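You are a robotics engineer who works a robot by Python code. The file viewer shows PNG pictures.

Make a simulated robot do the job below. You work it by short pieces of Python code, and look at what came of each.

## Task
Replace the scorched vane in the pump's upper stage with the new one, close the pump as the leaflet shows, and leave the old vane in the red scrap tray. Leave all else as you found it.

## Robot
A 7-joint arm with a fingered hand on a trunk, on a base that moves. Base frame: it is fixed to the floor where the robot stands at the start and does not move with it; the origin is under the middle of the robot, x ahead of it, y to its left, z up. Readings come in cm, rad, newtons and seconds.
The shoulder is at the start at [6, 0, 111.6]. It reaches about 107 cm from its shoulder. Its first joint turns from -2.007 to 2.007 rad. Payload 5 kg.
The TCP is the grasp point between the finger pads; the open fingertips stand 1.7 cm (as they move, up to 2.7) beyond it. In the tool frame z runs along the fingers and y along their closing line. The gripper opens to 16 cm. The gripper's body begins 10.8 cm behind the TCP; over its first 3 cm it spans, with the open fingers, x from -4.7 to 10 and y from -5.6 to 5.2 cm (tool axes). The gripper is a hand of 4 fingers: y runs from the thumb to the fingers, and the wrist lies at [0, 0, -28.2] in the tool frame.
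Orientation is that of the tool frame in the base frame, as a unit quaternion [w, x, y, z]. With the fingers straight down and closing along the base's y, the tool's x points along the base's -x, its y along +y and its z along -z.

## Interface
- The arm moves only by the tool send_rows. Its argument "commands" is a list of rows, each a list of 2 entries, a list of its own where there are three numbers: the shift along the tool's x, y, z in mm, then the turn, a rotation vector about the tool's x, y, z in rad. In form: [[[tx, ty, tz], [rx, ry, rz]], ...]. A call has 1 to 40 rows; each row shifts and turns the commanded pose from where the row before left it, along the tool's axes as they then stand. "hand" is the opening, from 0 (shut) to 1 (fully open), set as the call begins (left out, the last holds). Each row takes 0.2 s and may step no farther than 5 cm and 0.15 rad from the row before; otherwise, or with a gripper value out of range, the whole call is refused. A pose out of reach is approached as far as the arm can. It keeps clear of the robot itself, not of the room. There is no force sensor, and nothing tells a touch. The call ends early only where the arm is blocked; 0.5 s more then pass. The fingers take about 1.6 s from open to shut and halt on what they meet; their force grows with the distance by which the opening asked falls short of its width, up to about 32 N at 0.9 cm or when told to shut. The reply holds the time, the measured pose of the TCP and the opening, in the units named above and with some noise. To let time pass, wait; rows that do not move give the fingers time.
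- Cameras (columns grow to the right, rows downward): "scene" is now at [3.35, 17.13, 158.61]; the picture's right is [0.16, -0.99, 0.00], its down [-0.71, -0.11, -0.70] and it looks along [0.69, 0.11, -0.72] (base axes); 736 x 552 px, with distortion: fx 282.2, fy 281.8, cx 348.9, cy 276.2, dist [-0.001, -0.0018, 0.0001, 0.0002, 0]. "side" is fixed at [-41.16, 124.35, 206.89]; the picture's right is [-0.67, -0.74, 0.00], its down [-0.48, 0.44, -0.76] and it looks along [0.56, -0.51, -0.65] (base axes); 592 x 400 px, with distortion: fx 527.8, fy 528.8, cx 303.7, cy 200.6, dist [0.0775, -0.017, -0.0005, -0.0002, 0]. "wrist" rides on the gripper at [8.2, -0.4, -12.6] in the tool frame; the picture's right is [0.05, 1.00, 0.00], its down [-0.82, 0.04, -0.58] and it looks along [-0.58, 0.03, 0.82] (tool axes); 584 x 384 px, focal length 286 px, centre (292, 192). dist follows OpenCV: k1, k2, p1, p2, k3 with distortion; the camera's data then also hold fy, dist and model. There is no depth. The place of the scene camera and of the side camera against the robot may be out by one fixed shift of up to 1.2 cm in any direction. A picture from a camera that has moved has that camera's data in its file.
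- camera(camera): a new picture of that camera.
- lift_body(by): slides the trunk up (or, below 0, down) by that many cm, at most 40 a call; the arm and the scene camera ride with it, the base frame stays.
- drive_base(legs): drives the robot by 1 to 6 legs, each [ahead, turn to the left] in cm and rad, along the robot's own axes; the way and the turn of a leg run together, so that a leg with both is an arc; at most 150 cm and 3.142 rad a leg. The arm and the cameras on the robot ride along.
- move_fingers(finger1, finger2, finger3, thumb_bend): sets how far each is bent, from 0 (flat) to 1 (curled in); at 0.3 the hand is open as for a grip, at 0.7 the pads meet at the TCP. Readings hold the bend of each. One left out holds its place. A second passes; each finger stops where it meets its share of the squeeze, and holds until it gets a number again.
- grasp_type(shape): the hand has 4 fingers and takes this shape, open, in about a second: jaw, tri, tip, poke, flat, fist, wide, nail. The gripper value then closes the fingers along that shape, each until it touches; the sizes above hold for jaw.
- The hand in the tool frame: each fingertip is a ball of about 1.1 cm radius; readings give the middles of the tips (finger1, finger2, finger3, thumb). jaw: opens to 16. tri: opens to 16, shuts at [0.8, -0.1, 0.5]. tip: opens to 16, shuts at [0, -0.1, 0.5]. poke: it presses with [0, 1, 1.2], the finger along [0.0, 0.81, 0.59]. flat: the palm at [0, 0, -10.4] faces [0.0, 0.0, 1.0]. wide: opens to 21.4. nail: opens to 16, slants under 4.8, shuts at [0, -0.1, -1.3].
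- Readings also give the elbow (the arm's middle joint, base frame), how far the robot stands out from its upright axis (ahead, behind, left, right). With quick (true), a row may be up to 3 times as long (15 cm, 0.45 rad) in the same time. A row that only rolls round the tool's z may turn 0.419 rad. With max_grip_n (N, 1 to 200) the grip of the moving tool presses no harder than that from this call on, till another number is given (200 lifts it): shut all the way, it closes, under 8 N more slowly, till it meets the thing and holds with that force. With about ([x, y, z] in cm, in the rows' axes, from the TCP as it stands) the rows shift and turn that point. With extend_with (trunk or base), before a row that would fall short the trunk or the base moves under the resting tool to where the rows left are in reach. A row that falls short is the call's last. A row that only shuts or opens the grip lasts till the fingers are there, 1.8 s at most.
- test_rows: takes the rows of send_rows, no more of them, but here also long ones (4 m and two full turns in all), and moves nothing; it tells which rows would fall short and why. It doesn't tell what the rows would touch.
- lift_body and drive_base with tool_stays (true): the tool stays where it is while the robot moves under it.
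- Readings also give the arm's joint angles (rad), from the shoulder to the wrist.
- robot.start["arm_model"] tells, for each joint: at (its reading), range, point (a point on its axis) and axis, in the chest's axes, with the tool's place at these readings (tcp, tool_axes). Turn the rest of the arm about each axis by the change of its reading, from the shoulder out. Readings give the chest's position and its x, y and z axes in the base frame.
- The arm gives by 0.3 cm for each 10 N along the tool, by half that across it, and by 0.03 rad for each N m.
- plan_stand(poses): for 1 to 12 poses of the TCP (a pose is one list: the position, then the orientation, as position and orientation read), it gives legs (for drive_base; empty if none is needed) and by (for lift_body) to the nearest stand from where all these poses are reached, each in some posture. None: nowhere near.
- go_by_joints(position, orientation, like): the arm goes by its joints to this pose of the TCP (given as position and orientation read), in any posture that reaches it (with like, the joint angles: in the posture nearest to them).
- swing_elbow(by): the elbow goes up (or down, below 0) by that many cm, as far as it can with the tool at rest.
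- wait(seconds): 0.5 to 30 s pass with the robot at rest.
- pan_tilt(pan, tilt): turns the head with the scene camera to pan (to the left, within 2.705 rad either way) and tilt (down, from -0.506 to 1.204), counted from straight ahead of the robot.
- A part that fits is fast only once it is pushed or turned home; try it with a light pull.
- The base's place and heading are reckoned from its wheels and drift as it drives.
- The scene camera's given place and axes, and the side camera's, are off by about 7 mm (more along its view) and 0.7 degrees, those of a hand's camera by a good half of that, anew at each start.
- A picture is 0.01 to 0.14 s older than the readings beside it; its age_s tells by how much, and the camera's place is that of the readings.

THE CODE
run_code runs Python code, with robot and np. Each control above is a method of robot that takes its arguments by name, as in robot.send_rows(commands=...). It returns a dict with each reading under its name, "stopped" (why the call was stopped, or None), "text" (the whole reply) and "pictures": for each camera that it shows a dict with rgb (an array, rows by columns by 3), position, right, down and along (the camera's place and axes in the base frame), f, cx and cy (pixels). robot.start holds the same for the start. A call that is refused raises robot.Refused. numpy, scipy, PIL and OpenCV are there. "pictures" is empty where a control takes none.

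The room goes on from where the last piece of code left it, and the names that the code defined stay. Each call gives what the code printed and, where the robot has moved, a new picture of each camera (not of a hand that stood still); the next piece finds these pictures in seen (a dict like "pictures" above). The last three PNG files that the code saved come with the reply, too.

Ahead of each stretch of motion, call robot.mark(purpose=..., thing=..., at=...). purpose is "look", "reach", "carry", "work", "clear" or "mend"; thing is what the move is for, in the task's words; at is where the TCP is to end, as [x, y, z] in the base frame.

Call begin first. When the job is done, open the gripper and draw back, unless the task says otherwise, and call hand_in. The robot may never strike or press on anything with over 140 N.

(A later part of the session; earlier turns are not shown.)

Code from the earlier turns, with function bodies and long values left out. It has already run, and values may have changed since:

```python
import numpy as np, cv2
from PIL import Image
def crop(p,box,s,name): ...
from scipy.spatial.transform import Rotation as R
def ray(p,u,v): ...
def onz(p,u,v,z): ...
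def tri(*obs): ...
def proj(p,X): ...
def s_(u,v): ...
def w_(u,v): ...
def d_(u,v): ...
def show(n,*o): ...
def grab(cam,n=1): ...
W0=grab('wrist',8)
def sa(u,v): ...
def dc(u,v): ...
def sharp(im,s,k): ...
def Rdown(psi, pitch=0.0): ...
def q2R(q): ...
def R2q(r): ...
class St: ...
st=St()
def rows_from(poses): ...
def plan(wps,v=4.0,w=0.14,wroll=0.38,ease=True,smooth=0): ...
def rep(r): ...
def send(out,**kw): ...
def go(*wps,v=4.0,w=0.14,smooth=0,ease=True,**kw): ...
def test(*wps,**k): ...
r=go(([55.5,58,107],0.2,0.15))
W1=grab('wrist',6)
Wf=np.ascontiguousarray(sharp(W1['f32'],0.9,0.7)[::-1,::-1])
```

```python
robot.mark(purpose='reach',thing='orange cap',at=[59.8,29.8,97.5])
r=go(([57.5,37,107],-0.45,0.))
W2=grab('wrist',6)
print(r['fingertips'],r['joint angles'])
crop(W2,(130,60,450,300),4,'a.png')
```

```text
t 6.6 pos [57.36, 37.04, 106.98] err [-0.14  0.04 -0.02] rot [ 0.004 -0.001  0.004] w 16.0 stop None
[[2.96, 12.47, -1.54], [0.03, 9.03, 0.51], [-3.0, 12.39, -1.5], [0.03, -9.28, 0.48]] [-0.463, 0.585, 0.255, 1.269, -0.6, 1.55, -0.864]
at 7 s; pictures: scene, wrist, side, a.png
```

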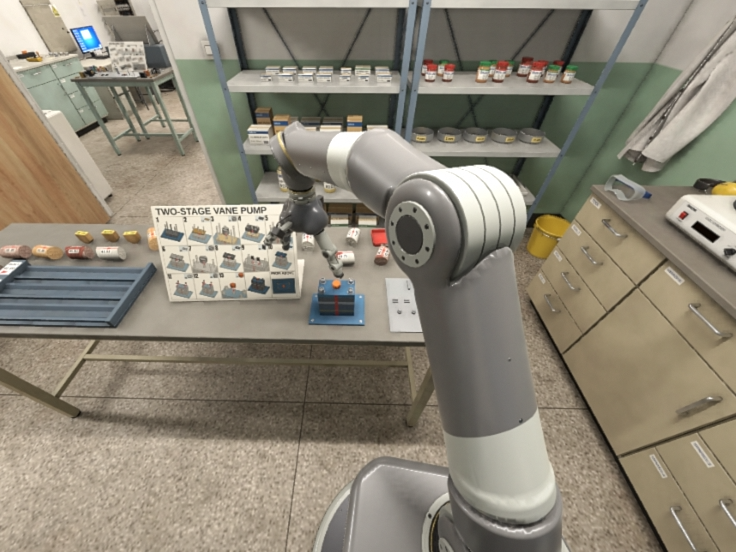

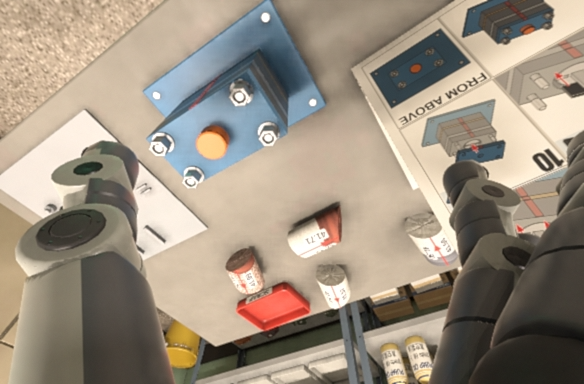

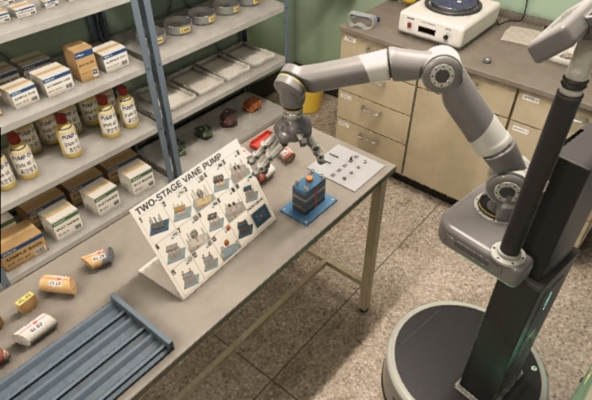

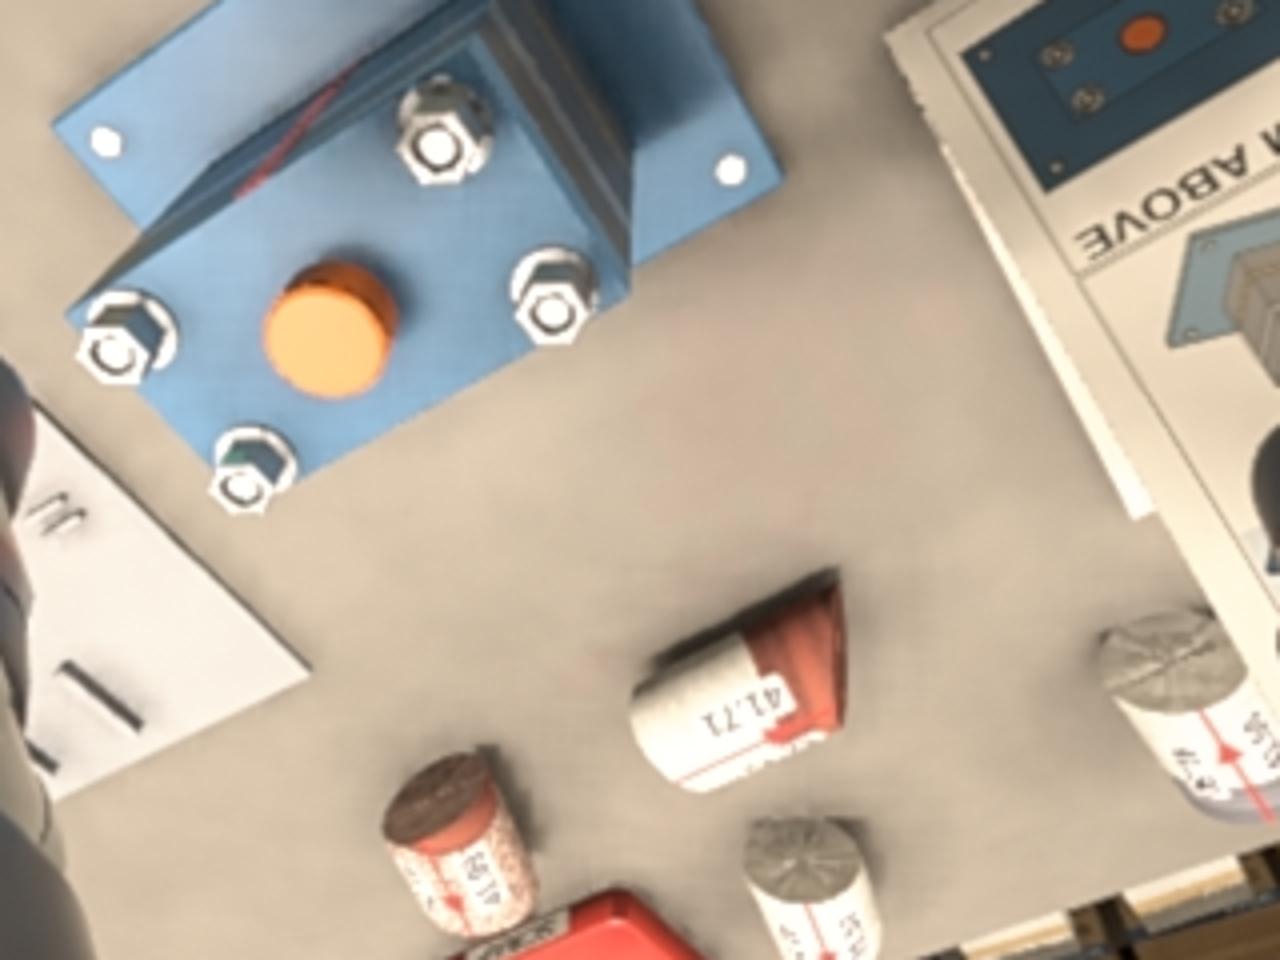

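```python
def blob(p,u,v,r=5,bright=True):
    g=p['f32'].mean(2) if 'f32' in p else p['rgb'].mean(2)
    if bright: g=p['f32'][...,0]
    u0,v0=int(round(u)),int(round(v)); s=g[v0-r:v0+r+1,u0-r:u0+r+1]
    if not bright: s=-s
    b=np.median(np.r_[s[0],s[-1],s[:,0],s[:,-1]]); w=np.clip(s-b-0.25*(s.max()-b),0,None)
    yy,xx=np.mgrid[-r:r+1,-r:r+1]
    return u0+(w*xx).sum()/w.sum(), v0+(w*yy).sum()/w.sum()
def c2(u,v): return (W2,130+u/4-.5,60+v/4-.5)
bNR0=blob(W0,423.3,137); bFR0=blob(W0,413.3,188); bNR2=blob(W2,156,95,6); bNL2=blob(W2,266,17,7); bFL2=blob(W2,312,102,6); bNL1=blob(W1,91,51,7)
print(bNR0,bFR0,bNR2,bNL2,bFL2,bNL1)
print('NR',tri((W0,*bNR0),(W2,*bNR2)))
print('NL',tri((W1,*bNL1),(W2,*bNL2)))
print('mat FL',tri(w_(699,620),c2(313,672)))
print('mat NL',tri(w_(731,79),(W2,84.5,109.5)))
print('leaf BR',tri((W1,142,45),c2(885,36)))
print('cap',tri(c2(328,340),s_(290,477)),tri(c2(328,340),d_(594,459)))
for z in (96,97,98): print(z,onz(*c2(328,340),z), [onz(*c2(*a),z).round(2) for a in [(437,148),(553,313),(113,352),(241,488)]])
for p in (W0,W1,W2): print(p['position'],p['along'])
```

```text
(np.float64(423.33071218124553), np.float64(136.8287920349487)) (np.float64(413.49873670420163), np.float64(188.61970117595683)) (np.float64(155.99583192092658), np.float64(95.11622824782378)) (np.float64(265.01708374155163), np.float64(16.882227832650692)) (np.float64(312.3310598588178), np.float64(102.1530739350802)) (np.float64(90.83010766425174), np.float64(51.04225538566266))
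NR (array([52.72, 22.5 , 87.1 ]), [0.06, 0.06])
NL (array([53.26, 40.44, 96.05]), [3.81, 3.81])
mat FL (array([72.6 , 16.49, 86.44]), [0.03, 0.03])
mat NL (array([50.87, 13.31, 86.38]), [0.09, 0.09])
leaf BR (array([58.24, 43.3 , 87.56]), [0.14, 0.14])
cap (array([57.14, 29.78, 98.48]), [0.61, 0.61]) (array([ 55.54,  33.27, 103.11]), [0.92, 0.92])
96 [57.45935827 29.10602086 96.        ] [array([54.63, 33.46, 96.  ]), array([58.83, 34.07, 96.  ]), array([55.83, 24.45, 96.  ]), array([60.06, 25.  , 96.  ])]
97 [57.12888062 29.57373317 97.        ] [array([54.42, 33.74, 97.  ]), array([58.44, 34.33, 97.  ]), array([55.56, 25.12, 97.  ]), array([59.62, 25.64, 97.  ])]
98 [56.79840297 30.04144548 98.        ] [array([54.21, 34.02, 98.  ]), array([58.06, 34.58, 98.  ]), array([55.3 , 25.78, 98.  ]), array([59.18, 26.28, 98.  ])]
[ 35.23   1.39 127.91] [ 0.5776  0.0297 -0.8158]
[ 45.72  55.74 118.1 ] [ 0.6689  0.1633 -0.7252]
[ 49.67  40.13 119.57] [ 0.5352 -0.2199 -0.8156]
at 7 s; pictures: none, as the robot has not moved
```

```python
FL=tri((W1,*bNL1),(W2,*bFL2)); print('FL',FL)
for n,o in [('NR',(W2,*bNR2)),('NL',(W2,*bNL2)),('FL',(W2,*bFL2)),('FR',(W0,*bFR0)),('NR',(W0,*bNR0))]: print(n,onz(*o,87.1))
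c=(FL[0]+np.array([52.72,22.5,87.1]))/2; print(c)
for z in (96.5,97,97.5): print(z,onz(*c2(328,340),z))
print('cover corners',[onz(*c2(*a),95.5).round(2) for a in [(65,317),(472,35),(631,292),(247,512)]])
# leaflet right edge
print('leaf edge', tri((W1,142,45),c2(885,36)))
```

```text
FL (array([59.96, 38.36, 87.82]), [0.11, 0.11])
NR [52.77714025 22.47032644 87.1       ]
NL [50.7376424  37.00047781 87.1       ]
FL [60.30108243 38.34969488 87.1       ]
FR [62.28820856 23.88346933 87.1       ]
NR [52.66167092 22.50864658 87.1       ]
[56.34 30.43 87.46]
96.5 [57.29411945 29.33987702 96.5       ]
97 [57.12888062 29.57373317 97.        ]
97.5 [56.96364179 29.80758933 97.5       ]
cover corners [array([54.82, 23.67, 95.5 ]), array([53.05, 35.02, 95.5 ]), array([59.25, 35.78, 95.5 ]), array([60.96, 24.4 , 95.5 ])]
leaf edge (array([58.24, 43.3 , 87.56]), [0.14, 0.14])
at 7 s; pictures: none, as the robot has not moved
```

```python
A0=0.14
robot.mark(purpose='reach',thing='orange cap',at=[56.5,30.4,98])
r=go(([56.6,30.4,103.5],A0-np.pi/2,0.),hand=0.28)
W3=grab('wrist',6)
print(r['text'])
crop(W3,(130,40,450,280),4,'a.png')
S3=grab('scene',4);D3=grab('side',4)
crop(D3,(270,120,350,220),10,'b.png')
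```

```text
t 8.9 pos [56.59, 30.41, 103.43] err [-0.01  0.01 -0.07] rot [ 0.002 -0.001 -0.003] w 4.91 stop None
t: 8.9
position: [56.59, 30.41, 103.43]
orientation: [0.0, 0.657, 0.754, 0.001]
gripper_width: 4.91
shape: nail
bend: [0.02, 0.65, 0.02, 0.42]
fingertips: [[3.12, 12.39, -1.43], [0.02, 3.03, -1.33], [-3.06, 12.36, -1.42], [0.06, -3.55, -1.09]]
joint angles: [-0.49, 0.483, 0.072, 1.506, -0.419, 1.358, 0.045]
elbow: [24.62, 10.09, 144.11]
joints allow a turn about the tool's z of: [4.538, -3.316]
trunk travel left (down, up): [-72.5, 26.5]
robot x, y, heading: [-0.03, 0.14, 0.001]
stands out: [70.9, 30.2, 41.1, 34.5]
chest position: [0.05, -0.01, 111.61]
chest axes: [[1.0, 0.0, -0.0001], [0.0, 1.0, -0.0002], [0.0001, 0.0002, 1.0]]
head pan, tilt: [0.155, 0.801]
at 9 s; pictures: scene, wrist, side, a.png, b.png
```

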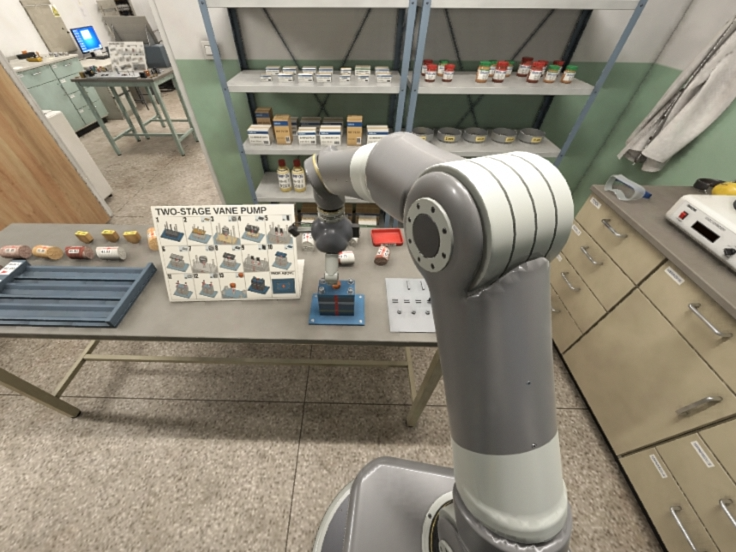

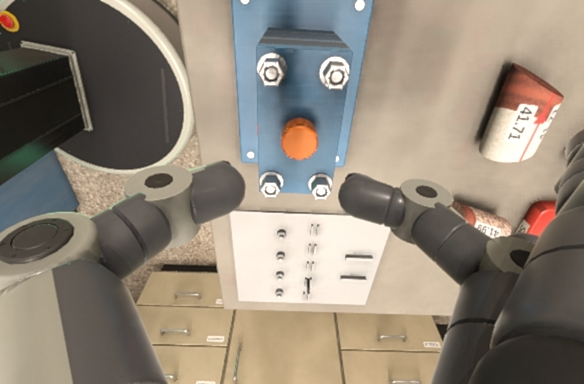

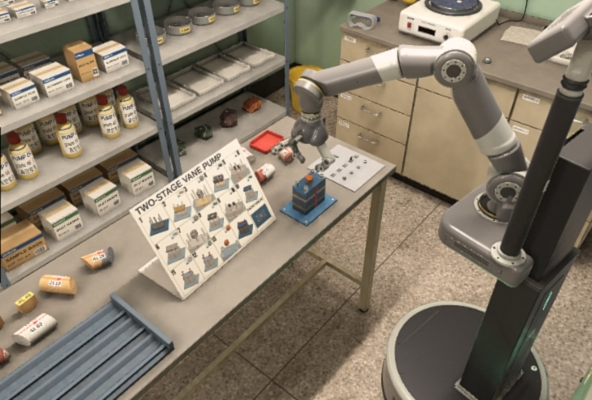

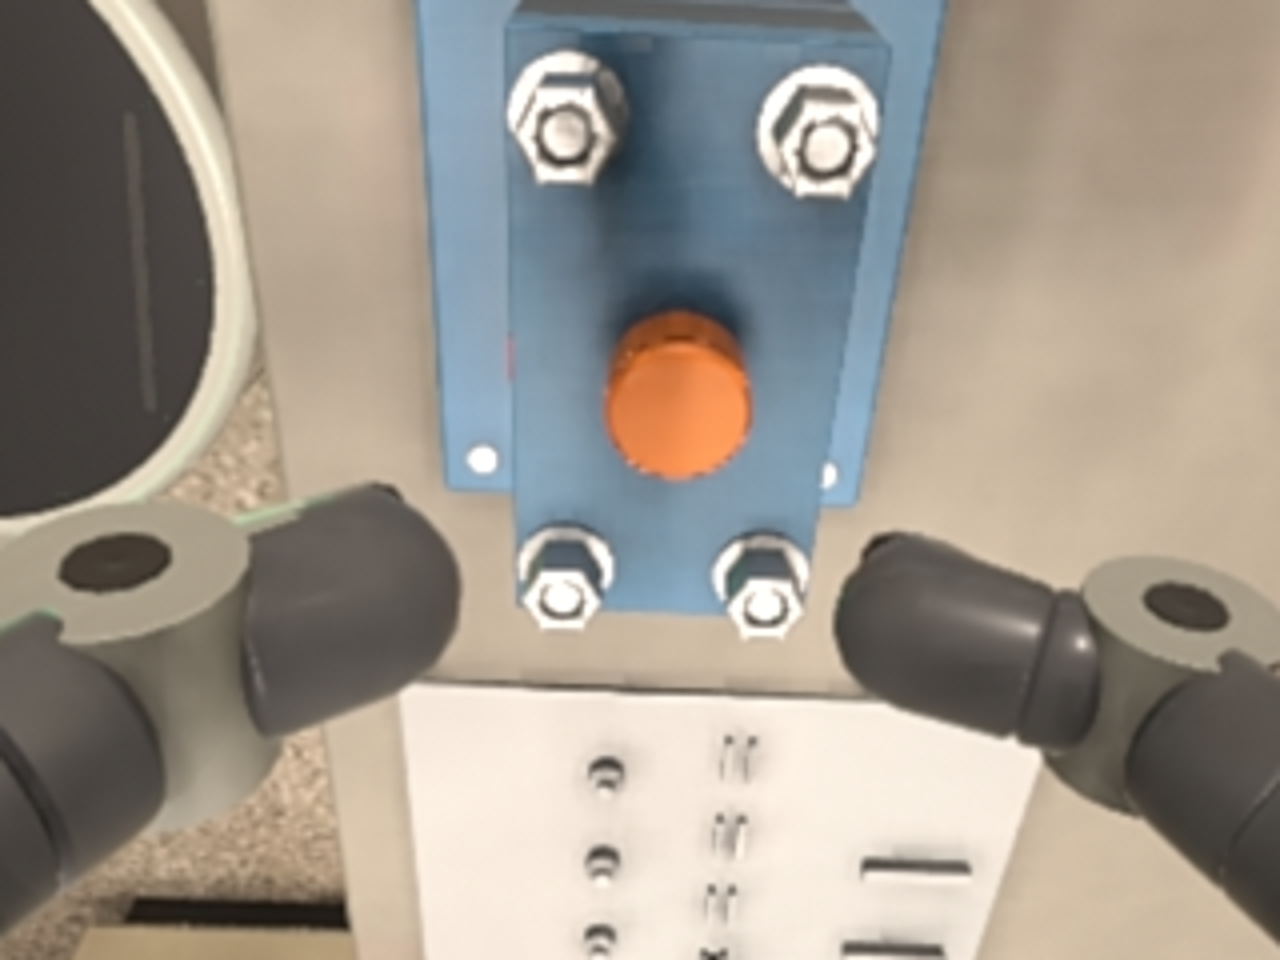

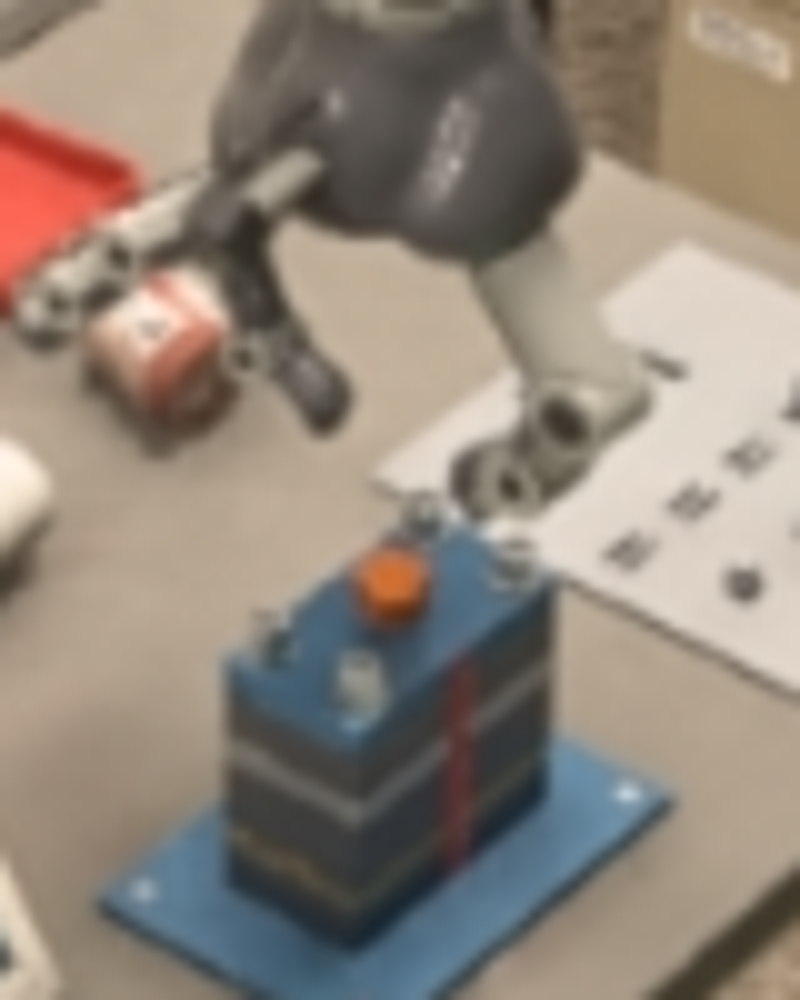

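```python
def camT(p):
    M=np.stack([p['right'],p['down'],p['along']],1); U,_,Vt=np.linalg.svd(M); return U@Vt,np.array(p['position'],float)
reads=[robot.start]+[l[3] for l in st.log]
cmds=[(np.array([43.54,1.86,115.34]),0,0)]+[l[:3] for l in st.log]
for p,rd,cm in zip((W0,W1,W2,W3),reads,cmds):
    M,t=camT(p); Q=q2R(rd['orientation'])
    print('read',Q.inv().apply(t-rd['position']).round(3),(Q.inv()*R.from_matrix(M)).as_rotvec().round(4))
    Q=Rdown(cm[1],cm[2]); print('   cmd',Q.inv().apply(t-cm[0]).round(3),(Q.inv()*R.from_matrix(M)).as_rotvec().round(4))
from PIL import ImageDraw
def gcrop(p,box,s,name,pts=None,step=10,lines=None,gamma=1.):
    rgb=p['rgb']
    if gamma!=1: rgb=(255*(p.get('f32',p['rgb'])/255.)**gamma).astype(np.uint8)
    im=Image.fromarray(rgb).crop(box); im=im.resize((int(im.width*s),int(im.height*s)),Image.BICUBIC)
    d=ImageDraw.Draw(im)
    f=lambda u,v:((u-box[0]+.5)*s,(v-box[1]+.5)*s)
    if step:
        for u in range((box[0]//step+1)*step,box[2],step):
            x,_=f(u,0); d.line([(x,0),(x,8)],fill=(255,255,0)); d.text((x+2,8),str(u),fill=(255,255,0))
        for v in range((box[1]//step+1)*step,box[3],step):
            _,y=f(0,v); d.line([(0,y),(8,y)],fill=(255,255,0)); d.text((10,y-5),str(v),fill=(255,255,0))
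    for q in (pts if pts is not None else []):
        x,y=f(*q); d.line([(x-5,y),(x+5,y)],fill=(255,0,0)); d.line([(x,y-5),(x,y+5)],fill=(255,0,0))
    for L in (lines or []):
        d.line([f(*q) for q in L],fill=(0,255,0))
    if name: im.save(name)
    return im
gcrop(W3,(245,20,365,120),11,'a.png'); gcrop(W3,(240,110,355,210),11,'b.png'); gcrop(W2,(138,62,298,195),8,'c.png')
```

```text
read [  8.3   -0.58 -12.61] [-0.4915 -0.4675  1.4657]
   cmd [  8.31  -0.47 -12.57] [-0.4915 -0.4675  1.4657]
read [  8.168  -0.321 -12.471] [-0.4896 -0.4662  1.4661]
   cmd [  8.263  -0.272 -12.475] [-0.4858 -0.463   1.4725]
read [  8.282  -0.479 -12.585] [-0.4928 -0.4682  1.4685]
   cmd [  8.412  -0.587 -12.57 ] [-0.4959 -0.4634  1.4658]
read [  8.226  -0.583 -12.56 ] [-0.4916 -0.4654  1.4655]
   cmd [  8.223  -0.588 -12.5  ] [-0.4914 -0.4642  1.4688]
at 9 s; pictures: a.png, b.png, c.png
```

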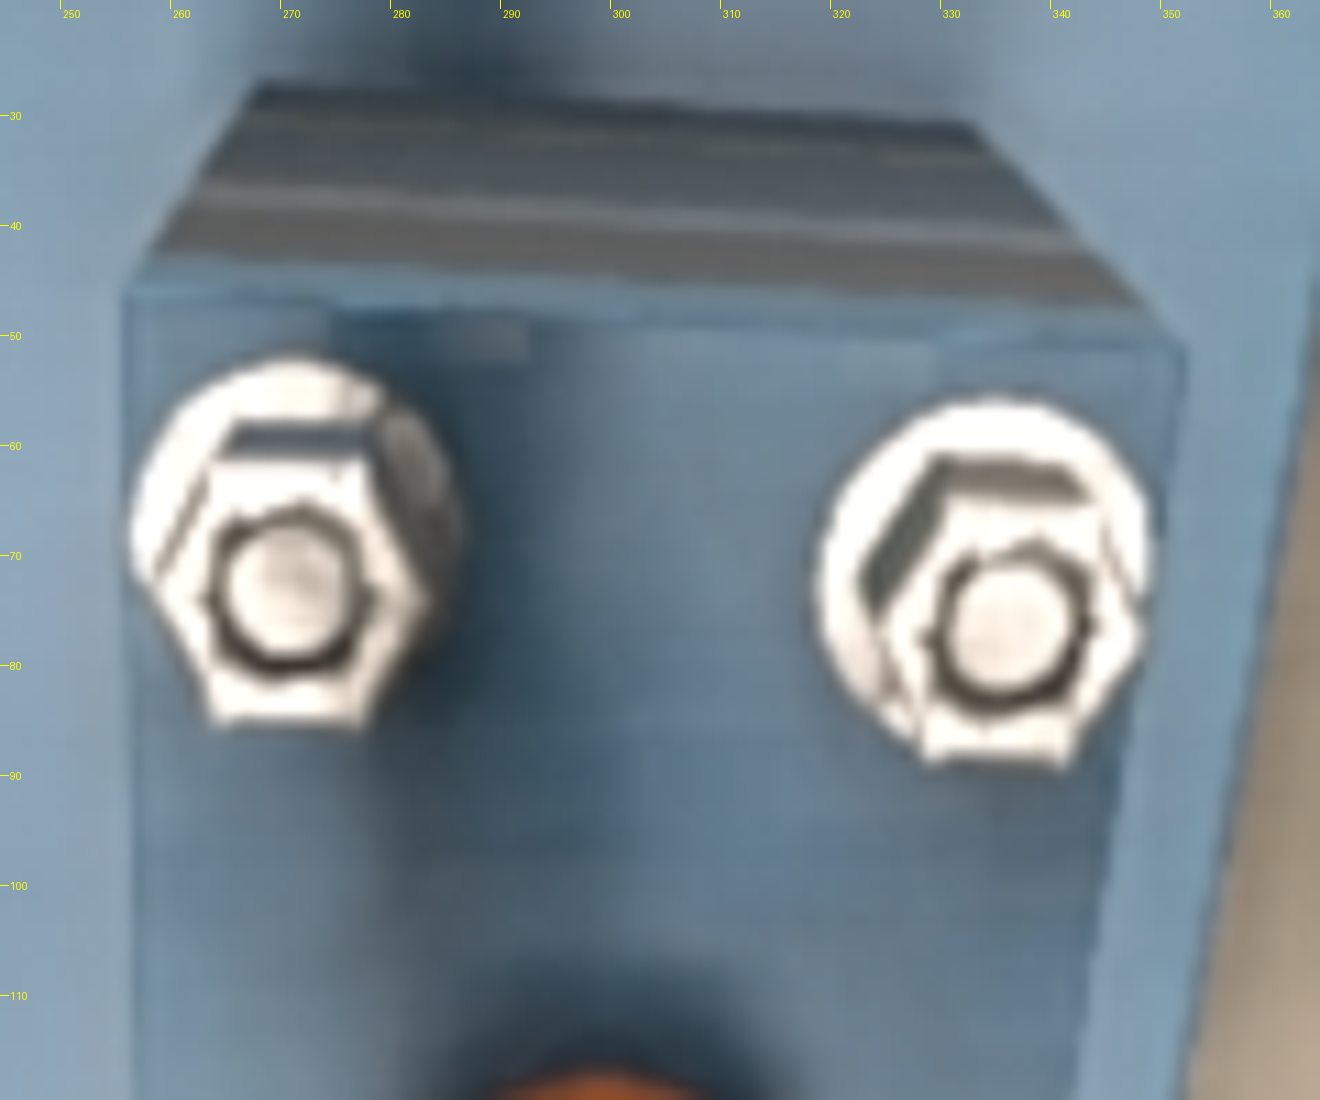

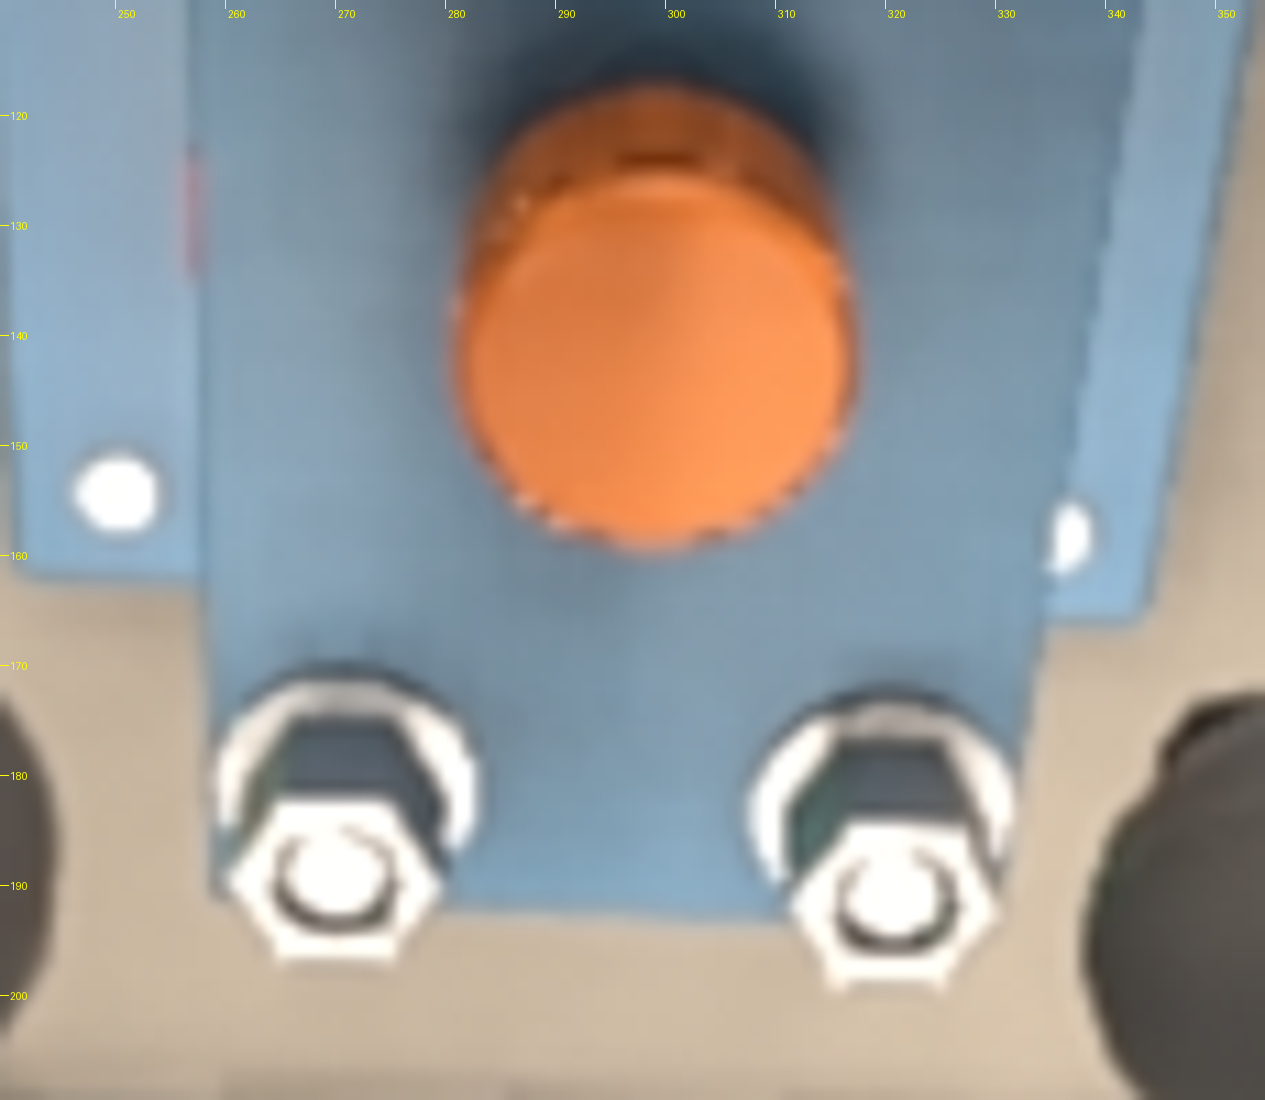

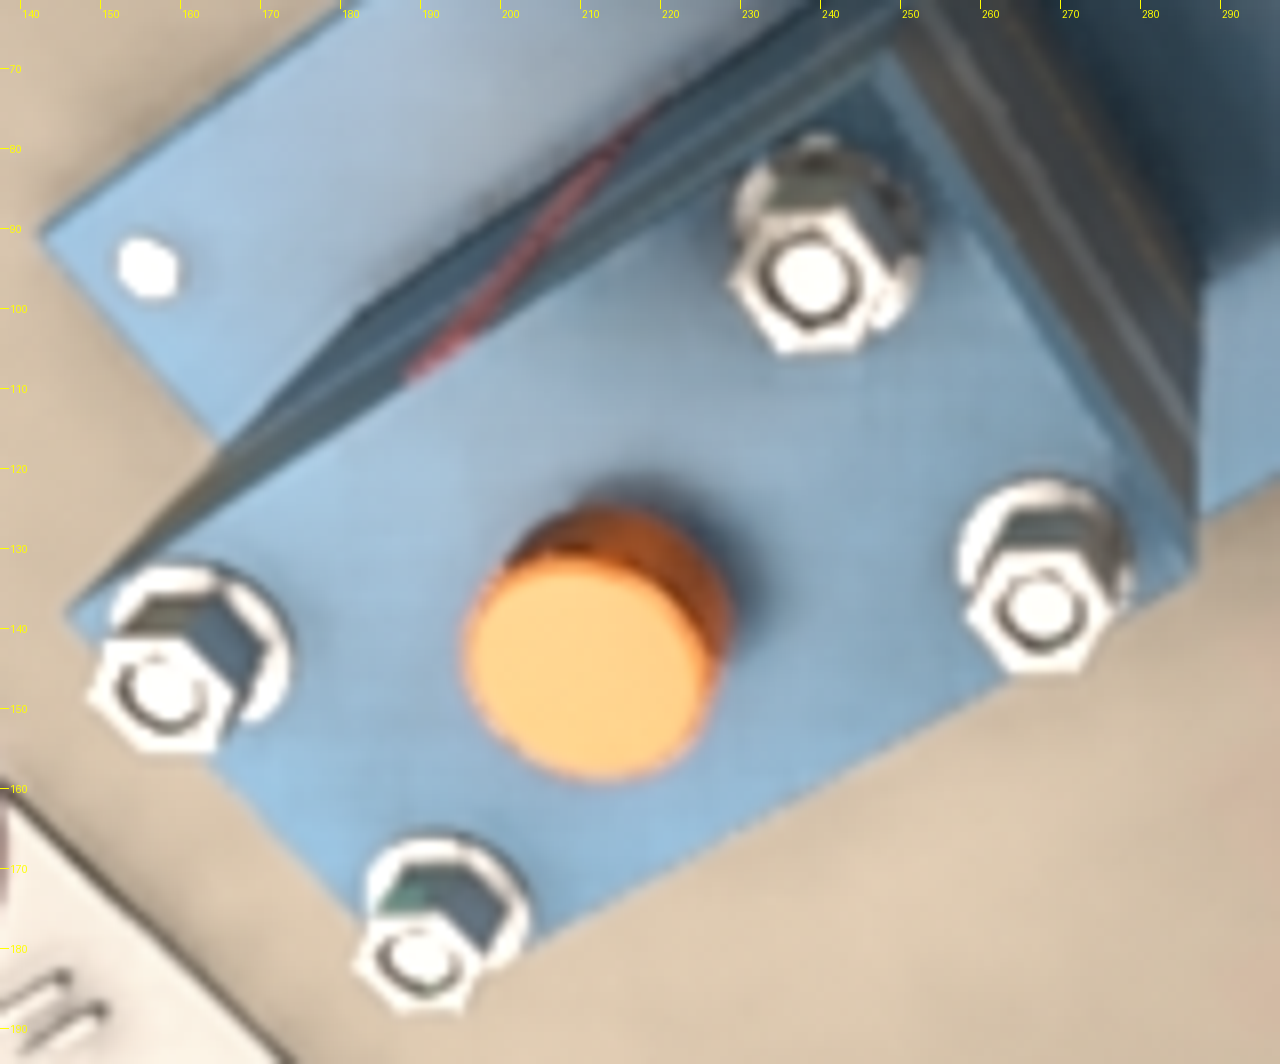

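```python
from scipy.optimize import least_squares
def px(box,s,u,v): return (box[0]+u/s-.5,box[1]+v/s-.5)
views={'W0':W0,'W1':W1,'W2':W2,'W3':W3}
obs=[]
def add(vn,box,s,d,sig=0.35):
    for k,(u,v) in d.items(): obs.append((vn,k,*px(box,s,u,v),sig))
add('W3',(245,20),11,{'nNL':(288,594),'nFL':(1008,632),'cNL':(124,296),'cFL':(1187,348)})
add('W3',(240,110),11,{'cap':(654,360),'nNR':(334,882),'nFR':(896,906),'bNR':(117,494),'cNR':(210,902)})
add('W2',(138,62),8,{'nNL':(810.5,280),'nFL':(1041,611),'nNR':(162,695),'nFR':(419,961),'cap':(588,668),'cNR':(62,612),'cNL':(873,78),'cFL':(1197,572)})
bFL3=blob(W3,359.5,6,6); print(bFL3)
for vn,k,b in [('W0','bNR',bNR0),('W0','bFR',bFR0),('W2','bNR',bNR2),('W2','bNL',bNL2),('W2','bFL',bFL2),('W1','bFL',bNL1),('W3','bFL',bFL3)]: obs.append((vn,k,*b,0.3))
add('W0',(220,105),5,{'mNL':(731,79),'mNR':(79,135),'mFL':(699,620),'mFR':(190,652)},.5)
add('W2',(130,60),4,{'mFL':(313,672)},.5); obs.append(('W2','mNL',84.5,109.5,.7))
add('W3',(130,40),4,{'mNL':(398,683)},.7)
def pumpmodel(q):
    cx,cy,a,sx,sy,zn,zc,hx,hy,zcov,bx,by,zb=q[:13]
    Rz=np.array([[np.cos(a),-np.sin(a)],[np.sin(a),np.cos(a)]]); o={}
    for n,(i,j) in {'NL':(-1,1),'FL':(1,1),'NR':(-1,-1),'FR':(1,-1)}.items():
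        o['n'+n]=np.r_[[cx,cy]+Rz@[i*sx,j*sy],zn]; o['c'+n]=np.r_[[cx,cy]+Rz@[i*hx,j*hy],zcov]; o['b'+n]=np.r_[[cx,cy]+Rz@[i*bx,j*by],zb]
    o['cap']=np.array([cx,cy,zc])
    mx,my,ma,mw,mh,mz=q[13:19]; Rz=np.array([[np.cos(ma),-np.sin(ma)],[np.sin(ma),np.cos(ma)]])
    for n,(i,j) in {'NL':(-1,1),'FL':(1,1),'NR':(-1,-1),'FR':(1,-1)}.items(): o['m'+n]=np.r_[[mx,my]+Rz@[i*mw,j*mh],mz]
    return o
def corr(p,dl,e=None):
    M,t=camT(p); t2=t+M@dl[:3]; M2=M@R.from_rotvec(dl[3:6]).as_matrix()
    if e is not None: t2=t2+e[:3]; M2=R.from_rotvec(e[3:6]).as_matrix()@M2
    q=dict(p); q['position']=t2; q['right'],q['down'],q['along']=M2.T; return q
def pj(p,X):
    X=np.atleast_2d(X)-p['position']; z=X@p['along']
    return np.stack([p['cx']+p['f']*(X@p['right'])/z,p['cy']+p['f']*(X@p['down'])/z],1)
q0=np.array([56.5,30.4,.14,1.95,4.1,98.3,98.7,2.8,5.1,97,4.8,7.3,87.1,63,5,.14,11,10,86.4])
def BA(sp=0.05,sr=0.001):
    vs=list(views)
    def res(x):
        o=pumpmodel(x[:19]); dl=x[19:25]; r=[]
        V={v:corr(views[v],dl,x[25+6*i:31+6*i]) for i,v in enumerate(vs)}
        for vn,k,u,v,s in obs: r+=list((pj(V[vn],o[k])[0]-[u,v])/s)
        r+=list(dl[:3]/0.25)+list(dl[3:]/0.005)
        e=x[25:].reshape(-1,6); r+=list((e[:,:3]/sp).ravel())+list((e[:,3:]/sr).ravel())
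        return np.array(r)
    s=least_squares(res,np.r_[q0,np.zeros(6+6*len(vs))]); sd=np.sqrt(np.diag(np.linalg.inv(s.jac.T@s.jac)))
    print('cost',2*s.cost,len(obs)*2); print(s.x[:19].round(3)); print(sd[:19].round(3)); print('dl',s.x[19:25].round(4),sd[19:25].round(4)); print(s.x[25:].reshape(-1,6).round(3))
    return s
np.set_printoptions(suppress=True,linewidth=160)
s=BA(0.005,0.0001); s=BA()
print([(o[0],o[1],(s.fun[2*i:2*i+2]*o[4]).round(1).tolist()) for i,o in enumerate(obs)])
```

```text
(np.float64(359.3313486279016), np.float64(4.618719780145957))
cost 18.83071500064896 62
[56.898 30.176  0.139  1.891  4.081 98.489 98.806  2.864  5.255 97.111  4.794  7.292 87.232 63.541  4.846  0.142 10.956  9.966 86.545]
[0.024 0.02  0.001 0.01  0.017 0.212 0.214 0.012 0.019 0.214 0.014 0.014 0.217 0.059 0.048 0.003 0.042 0.038 0.233]
dl [-0.0231  0.1917  0.3535 -0.0046 -0.0025 -0.001 ] [0.0434 0.1185 0.1698 0.0019 0.0012 0.0011]
[[ 0.     0.     0.     0.    -0.    -0.   ]
 [ 0.     0.    -0.     0.    -0.     0.   ]
 [-0.001 -0.001  0.    -0.     0.    -0.   ]
 [ 0.    -0.    -0.    -0.    -0.    -0.   ]]
cost 16.16223881247454 62
[56.88  30.147  0.139  1.891  4.079 98.617 98.935  2.865  5.254 97.236  4.805  7.299 87.325 63.502  4.819  0.142 10.948  9.961 86.654]
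[0.063 0.061 0.002 0.011 0.021 0.255 0.257 0.015 0.025 0.257 0.018 0.022 0.263 0.094 0.086 0.003 0.047 0.041 0.275]
dl [-0.04    0.2972  0.2652 -0.0034 -0.0026 -0.0007] [0.0714 0.1596 0.2005 0.0024 0.0017 0.0017]
[[ 0.008  0.001 -0.011 -0.     0.    -0.   ]
 [ 0.011  0.014 -0.003  0.    -0.     0.   ]
 [-0.019 -0.004  0.023 -0.     0.     0.   ]
 [ 0.    -0.011 -0.008 -0.     0.    -0.   ]]
[('W3', 'nNL', [0.0, -0.0]), ('W3', 'nFL', [0.0, 0.0]), ('W3', 'cNL', [-0.0, -0.5]), ('W3', 'cFL', [-0.1, 0.2]), ('W3', 'cap', [0.1, 0.2]), ('W3', 'nNR', [0.0, 0.1]), ('W3', 'nFR', [-0.1, -0.0]), ('W3', 'bNR', [0.0, 0.1]), ('W3', 'cNR', [0.1, -0.1]), ('W2', 'nNL', [-0.0, -0.0]), ('W2', 'nFL', [-0.0, -0.1]), ('W2', 'nNR', [0.0, -0.1]), ('W2', 'nFR', [0.1, 0.1]), ('W2', 'cap', [0.2, -0.1]), ('W2', 'cNR', [0.1, 0.3]), ('W2', 'cNL', [-0.2, -0.3]), ('W2', 'cFL', [-0.2, 0.4]), ('W0', 'bNR', [0.1, 0.2]), ('W0', 'bFR', [-0.1, -0.2]), ('W2', 'bNR', [-0.0, -0.1]), ('W2', 'bNL', [-0.0, -0.1]), ('W2', 'bFL', [0.0, 0.0]), ('W1', 'bFL', [0.0, 0.0]), ('W3', 'bFL', [-0.1, 0.1]), ('W0', 'mNL', [0.1, 0.3]), ('W0', 'mNR', [-0.2, 0.1]), ('W0', 'mFL', [-0.2, -0.3]), ('W0', 'mFR', [0.3, -0.3]), ('W2', 'mFL', [0.1, 0.3]), ('W2', 'mNL', [-0.2, -0.6]), ('W3', 'mNL', [0.3, 0.1])]
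at 9 s; pictures: none, as the robot has not moved
```

```python
DL=BA(0.005,0.0001).x[19:25]
# constant tool->given camera transform from readings
def toolcam():
    T=[];Q=[]
    for p,rd in CAL:
        M,t=camT(p); q=q2R(rd['orientation']); T.append(q.inv().apply(t-rd['position'])); Q.append((q.inv()*R.from_matrix(M)).as_rotvec())
    return np.mean(T,0),R.from_rotvec(np.mean(Q,0))
CAL=list(zip((W0,W1,W2,W3),reads))
TC,RC=toolcam(); print(TC,RC.as_matrix().T)
def toolpose(p):
    M,t=camT(p); Q=R.from_matrix(M)*RC.inv(); return t-Q.apply(TC),Q
def incam(dl=None):
    p=dict(W3); p['position']=TC; p['right'],p['down'],p['along']=RC.as_matrix().T
    return corr(p,DL if dl is None else dl)
def sphere_outline(p,c,r,n=60):
    d=np.array(c)-p['position']; L=np.linalg.norm(d); d/=L
    a=np.cross(d,p['right']); a/=np.linalg.norm(a); b=np.cross(d,a); th=np.linspace(0,2*np.pi,n)
    return pj(p,p['position']+d*(L-r*r/L)+r*np.sqrt(1-r*r/L/L)*(np.outer(np.cos(th),a)+np.outer(np.sin(th),b)))
C=incam(); print(C['position'])
ft=st.last['fingertips']
gcrop(W3,(170,140,420,250),5.5,'a.png',lines=[sphere_outline(C,ft[1],1.1),sphere_outline(C,ft[3],1.25)],pts=pj(C,np.array([ft[1],ft[3],[0,0,0]])),gamma=0.6)
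ft=reads[2]['fingertips']
a=gcrop(W2,(60,120,170,230),6,None,lines=[sphere_outline(C,ft[3],1.25)],gamma=0.6); b=gcrop(W2,(420,130,530,240),6,None,lines=[sphere_outline(C,ft[1],1.1)],gamma=0.6)
def hcat(ims,name):
    o=Image.new('RGB',(sum(i.width for i in ims),max(i.height for i in ims))); x=0
    for i in ims: o.paste(i,(x,0)); x+=i.width
    o.save(name)
hcat([a,b],'b.png')
```

```text
cost 18.83071500064896 62
[56.898 30.176  0.139  1.891  4.081 98.489 98.806  2.864  5.255 97.111  4.794  7.292 87.232 63.541  4.846  0.142 10.956  9.966 86.545]
[0.024 0.02  0.001 0.01  0.017 0.212 0.214 0.012 0.019 0.214 0.014 0.014 0.217 0.059 0.048 0.003 0.042 0.038 0.233]
dl [-0.0231  0.1917  0.3535 -0.0046 -0.0025 -0.001 ] [0.0434 0.1185 0.1698 0.0019 0.0012 0.0011]
[[ 0.     0.     0.     0.    -0.    -0.   ]
 [ 0.     0.    -0.     0.    -0.     0.   ]
 [-0.001 -0.001  0.    -0.     0.    -0.   ]
 [ 0.    -0.    -0.    -0.    -0.    -0.   ]]
[  8.24394176  -0.49075113 -12.55648068] [[ 0.0519455   0.99864989  0.00024926]
 [-0.81500998  0.04253757 -0.57788346]
 [-0.57711386  0.0298153   0.81611926]]
[  7.88247473  -0.49510744 -12.37878625]
at 9 s; pictures: a.png, b.png
```

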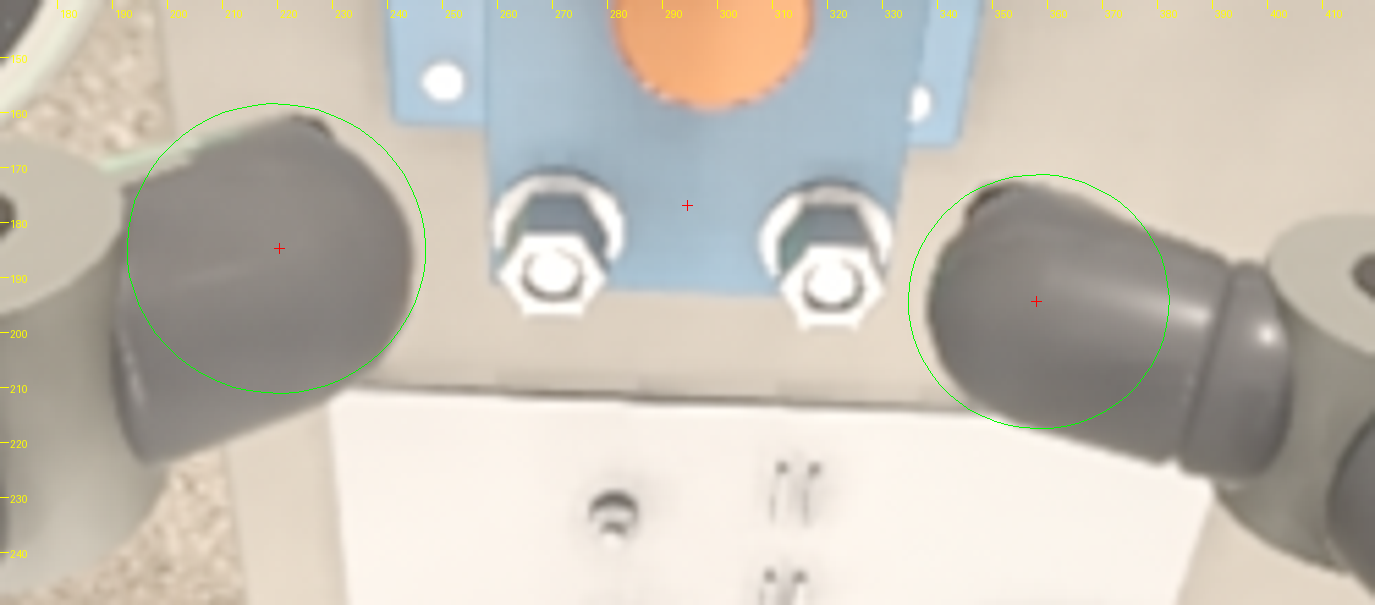

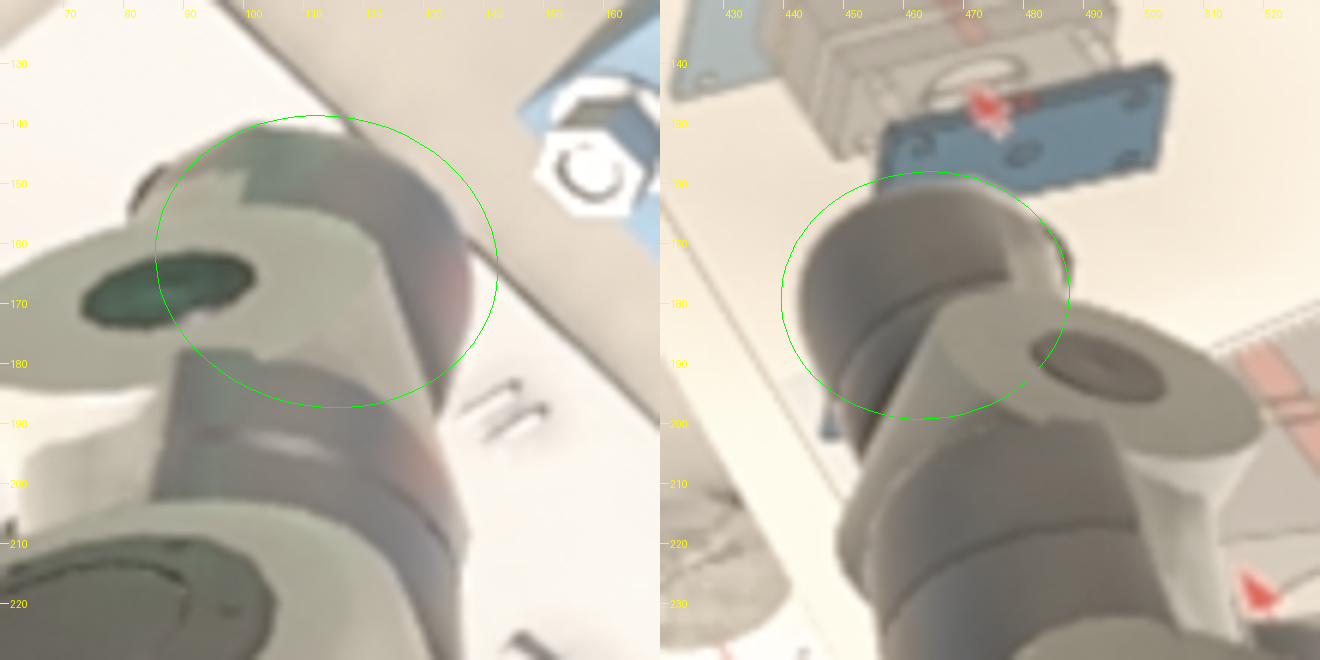

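```python
gcrop(W3,(262,212,382,310),11,'a.png',gamma=2.)
gcrop(W0,(248,150,363,240),11,'b.png',gamma=2.5)
```

```text
at 9 s; pictures: a.png, b.png
```

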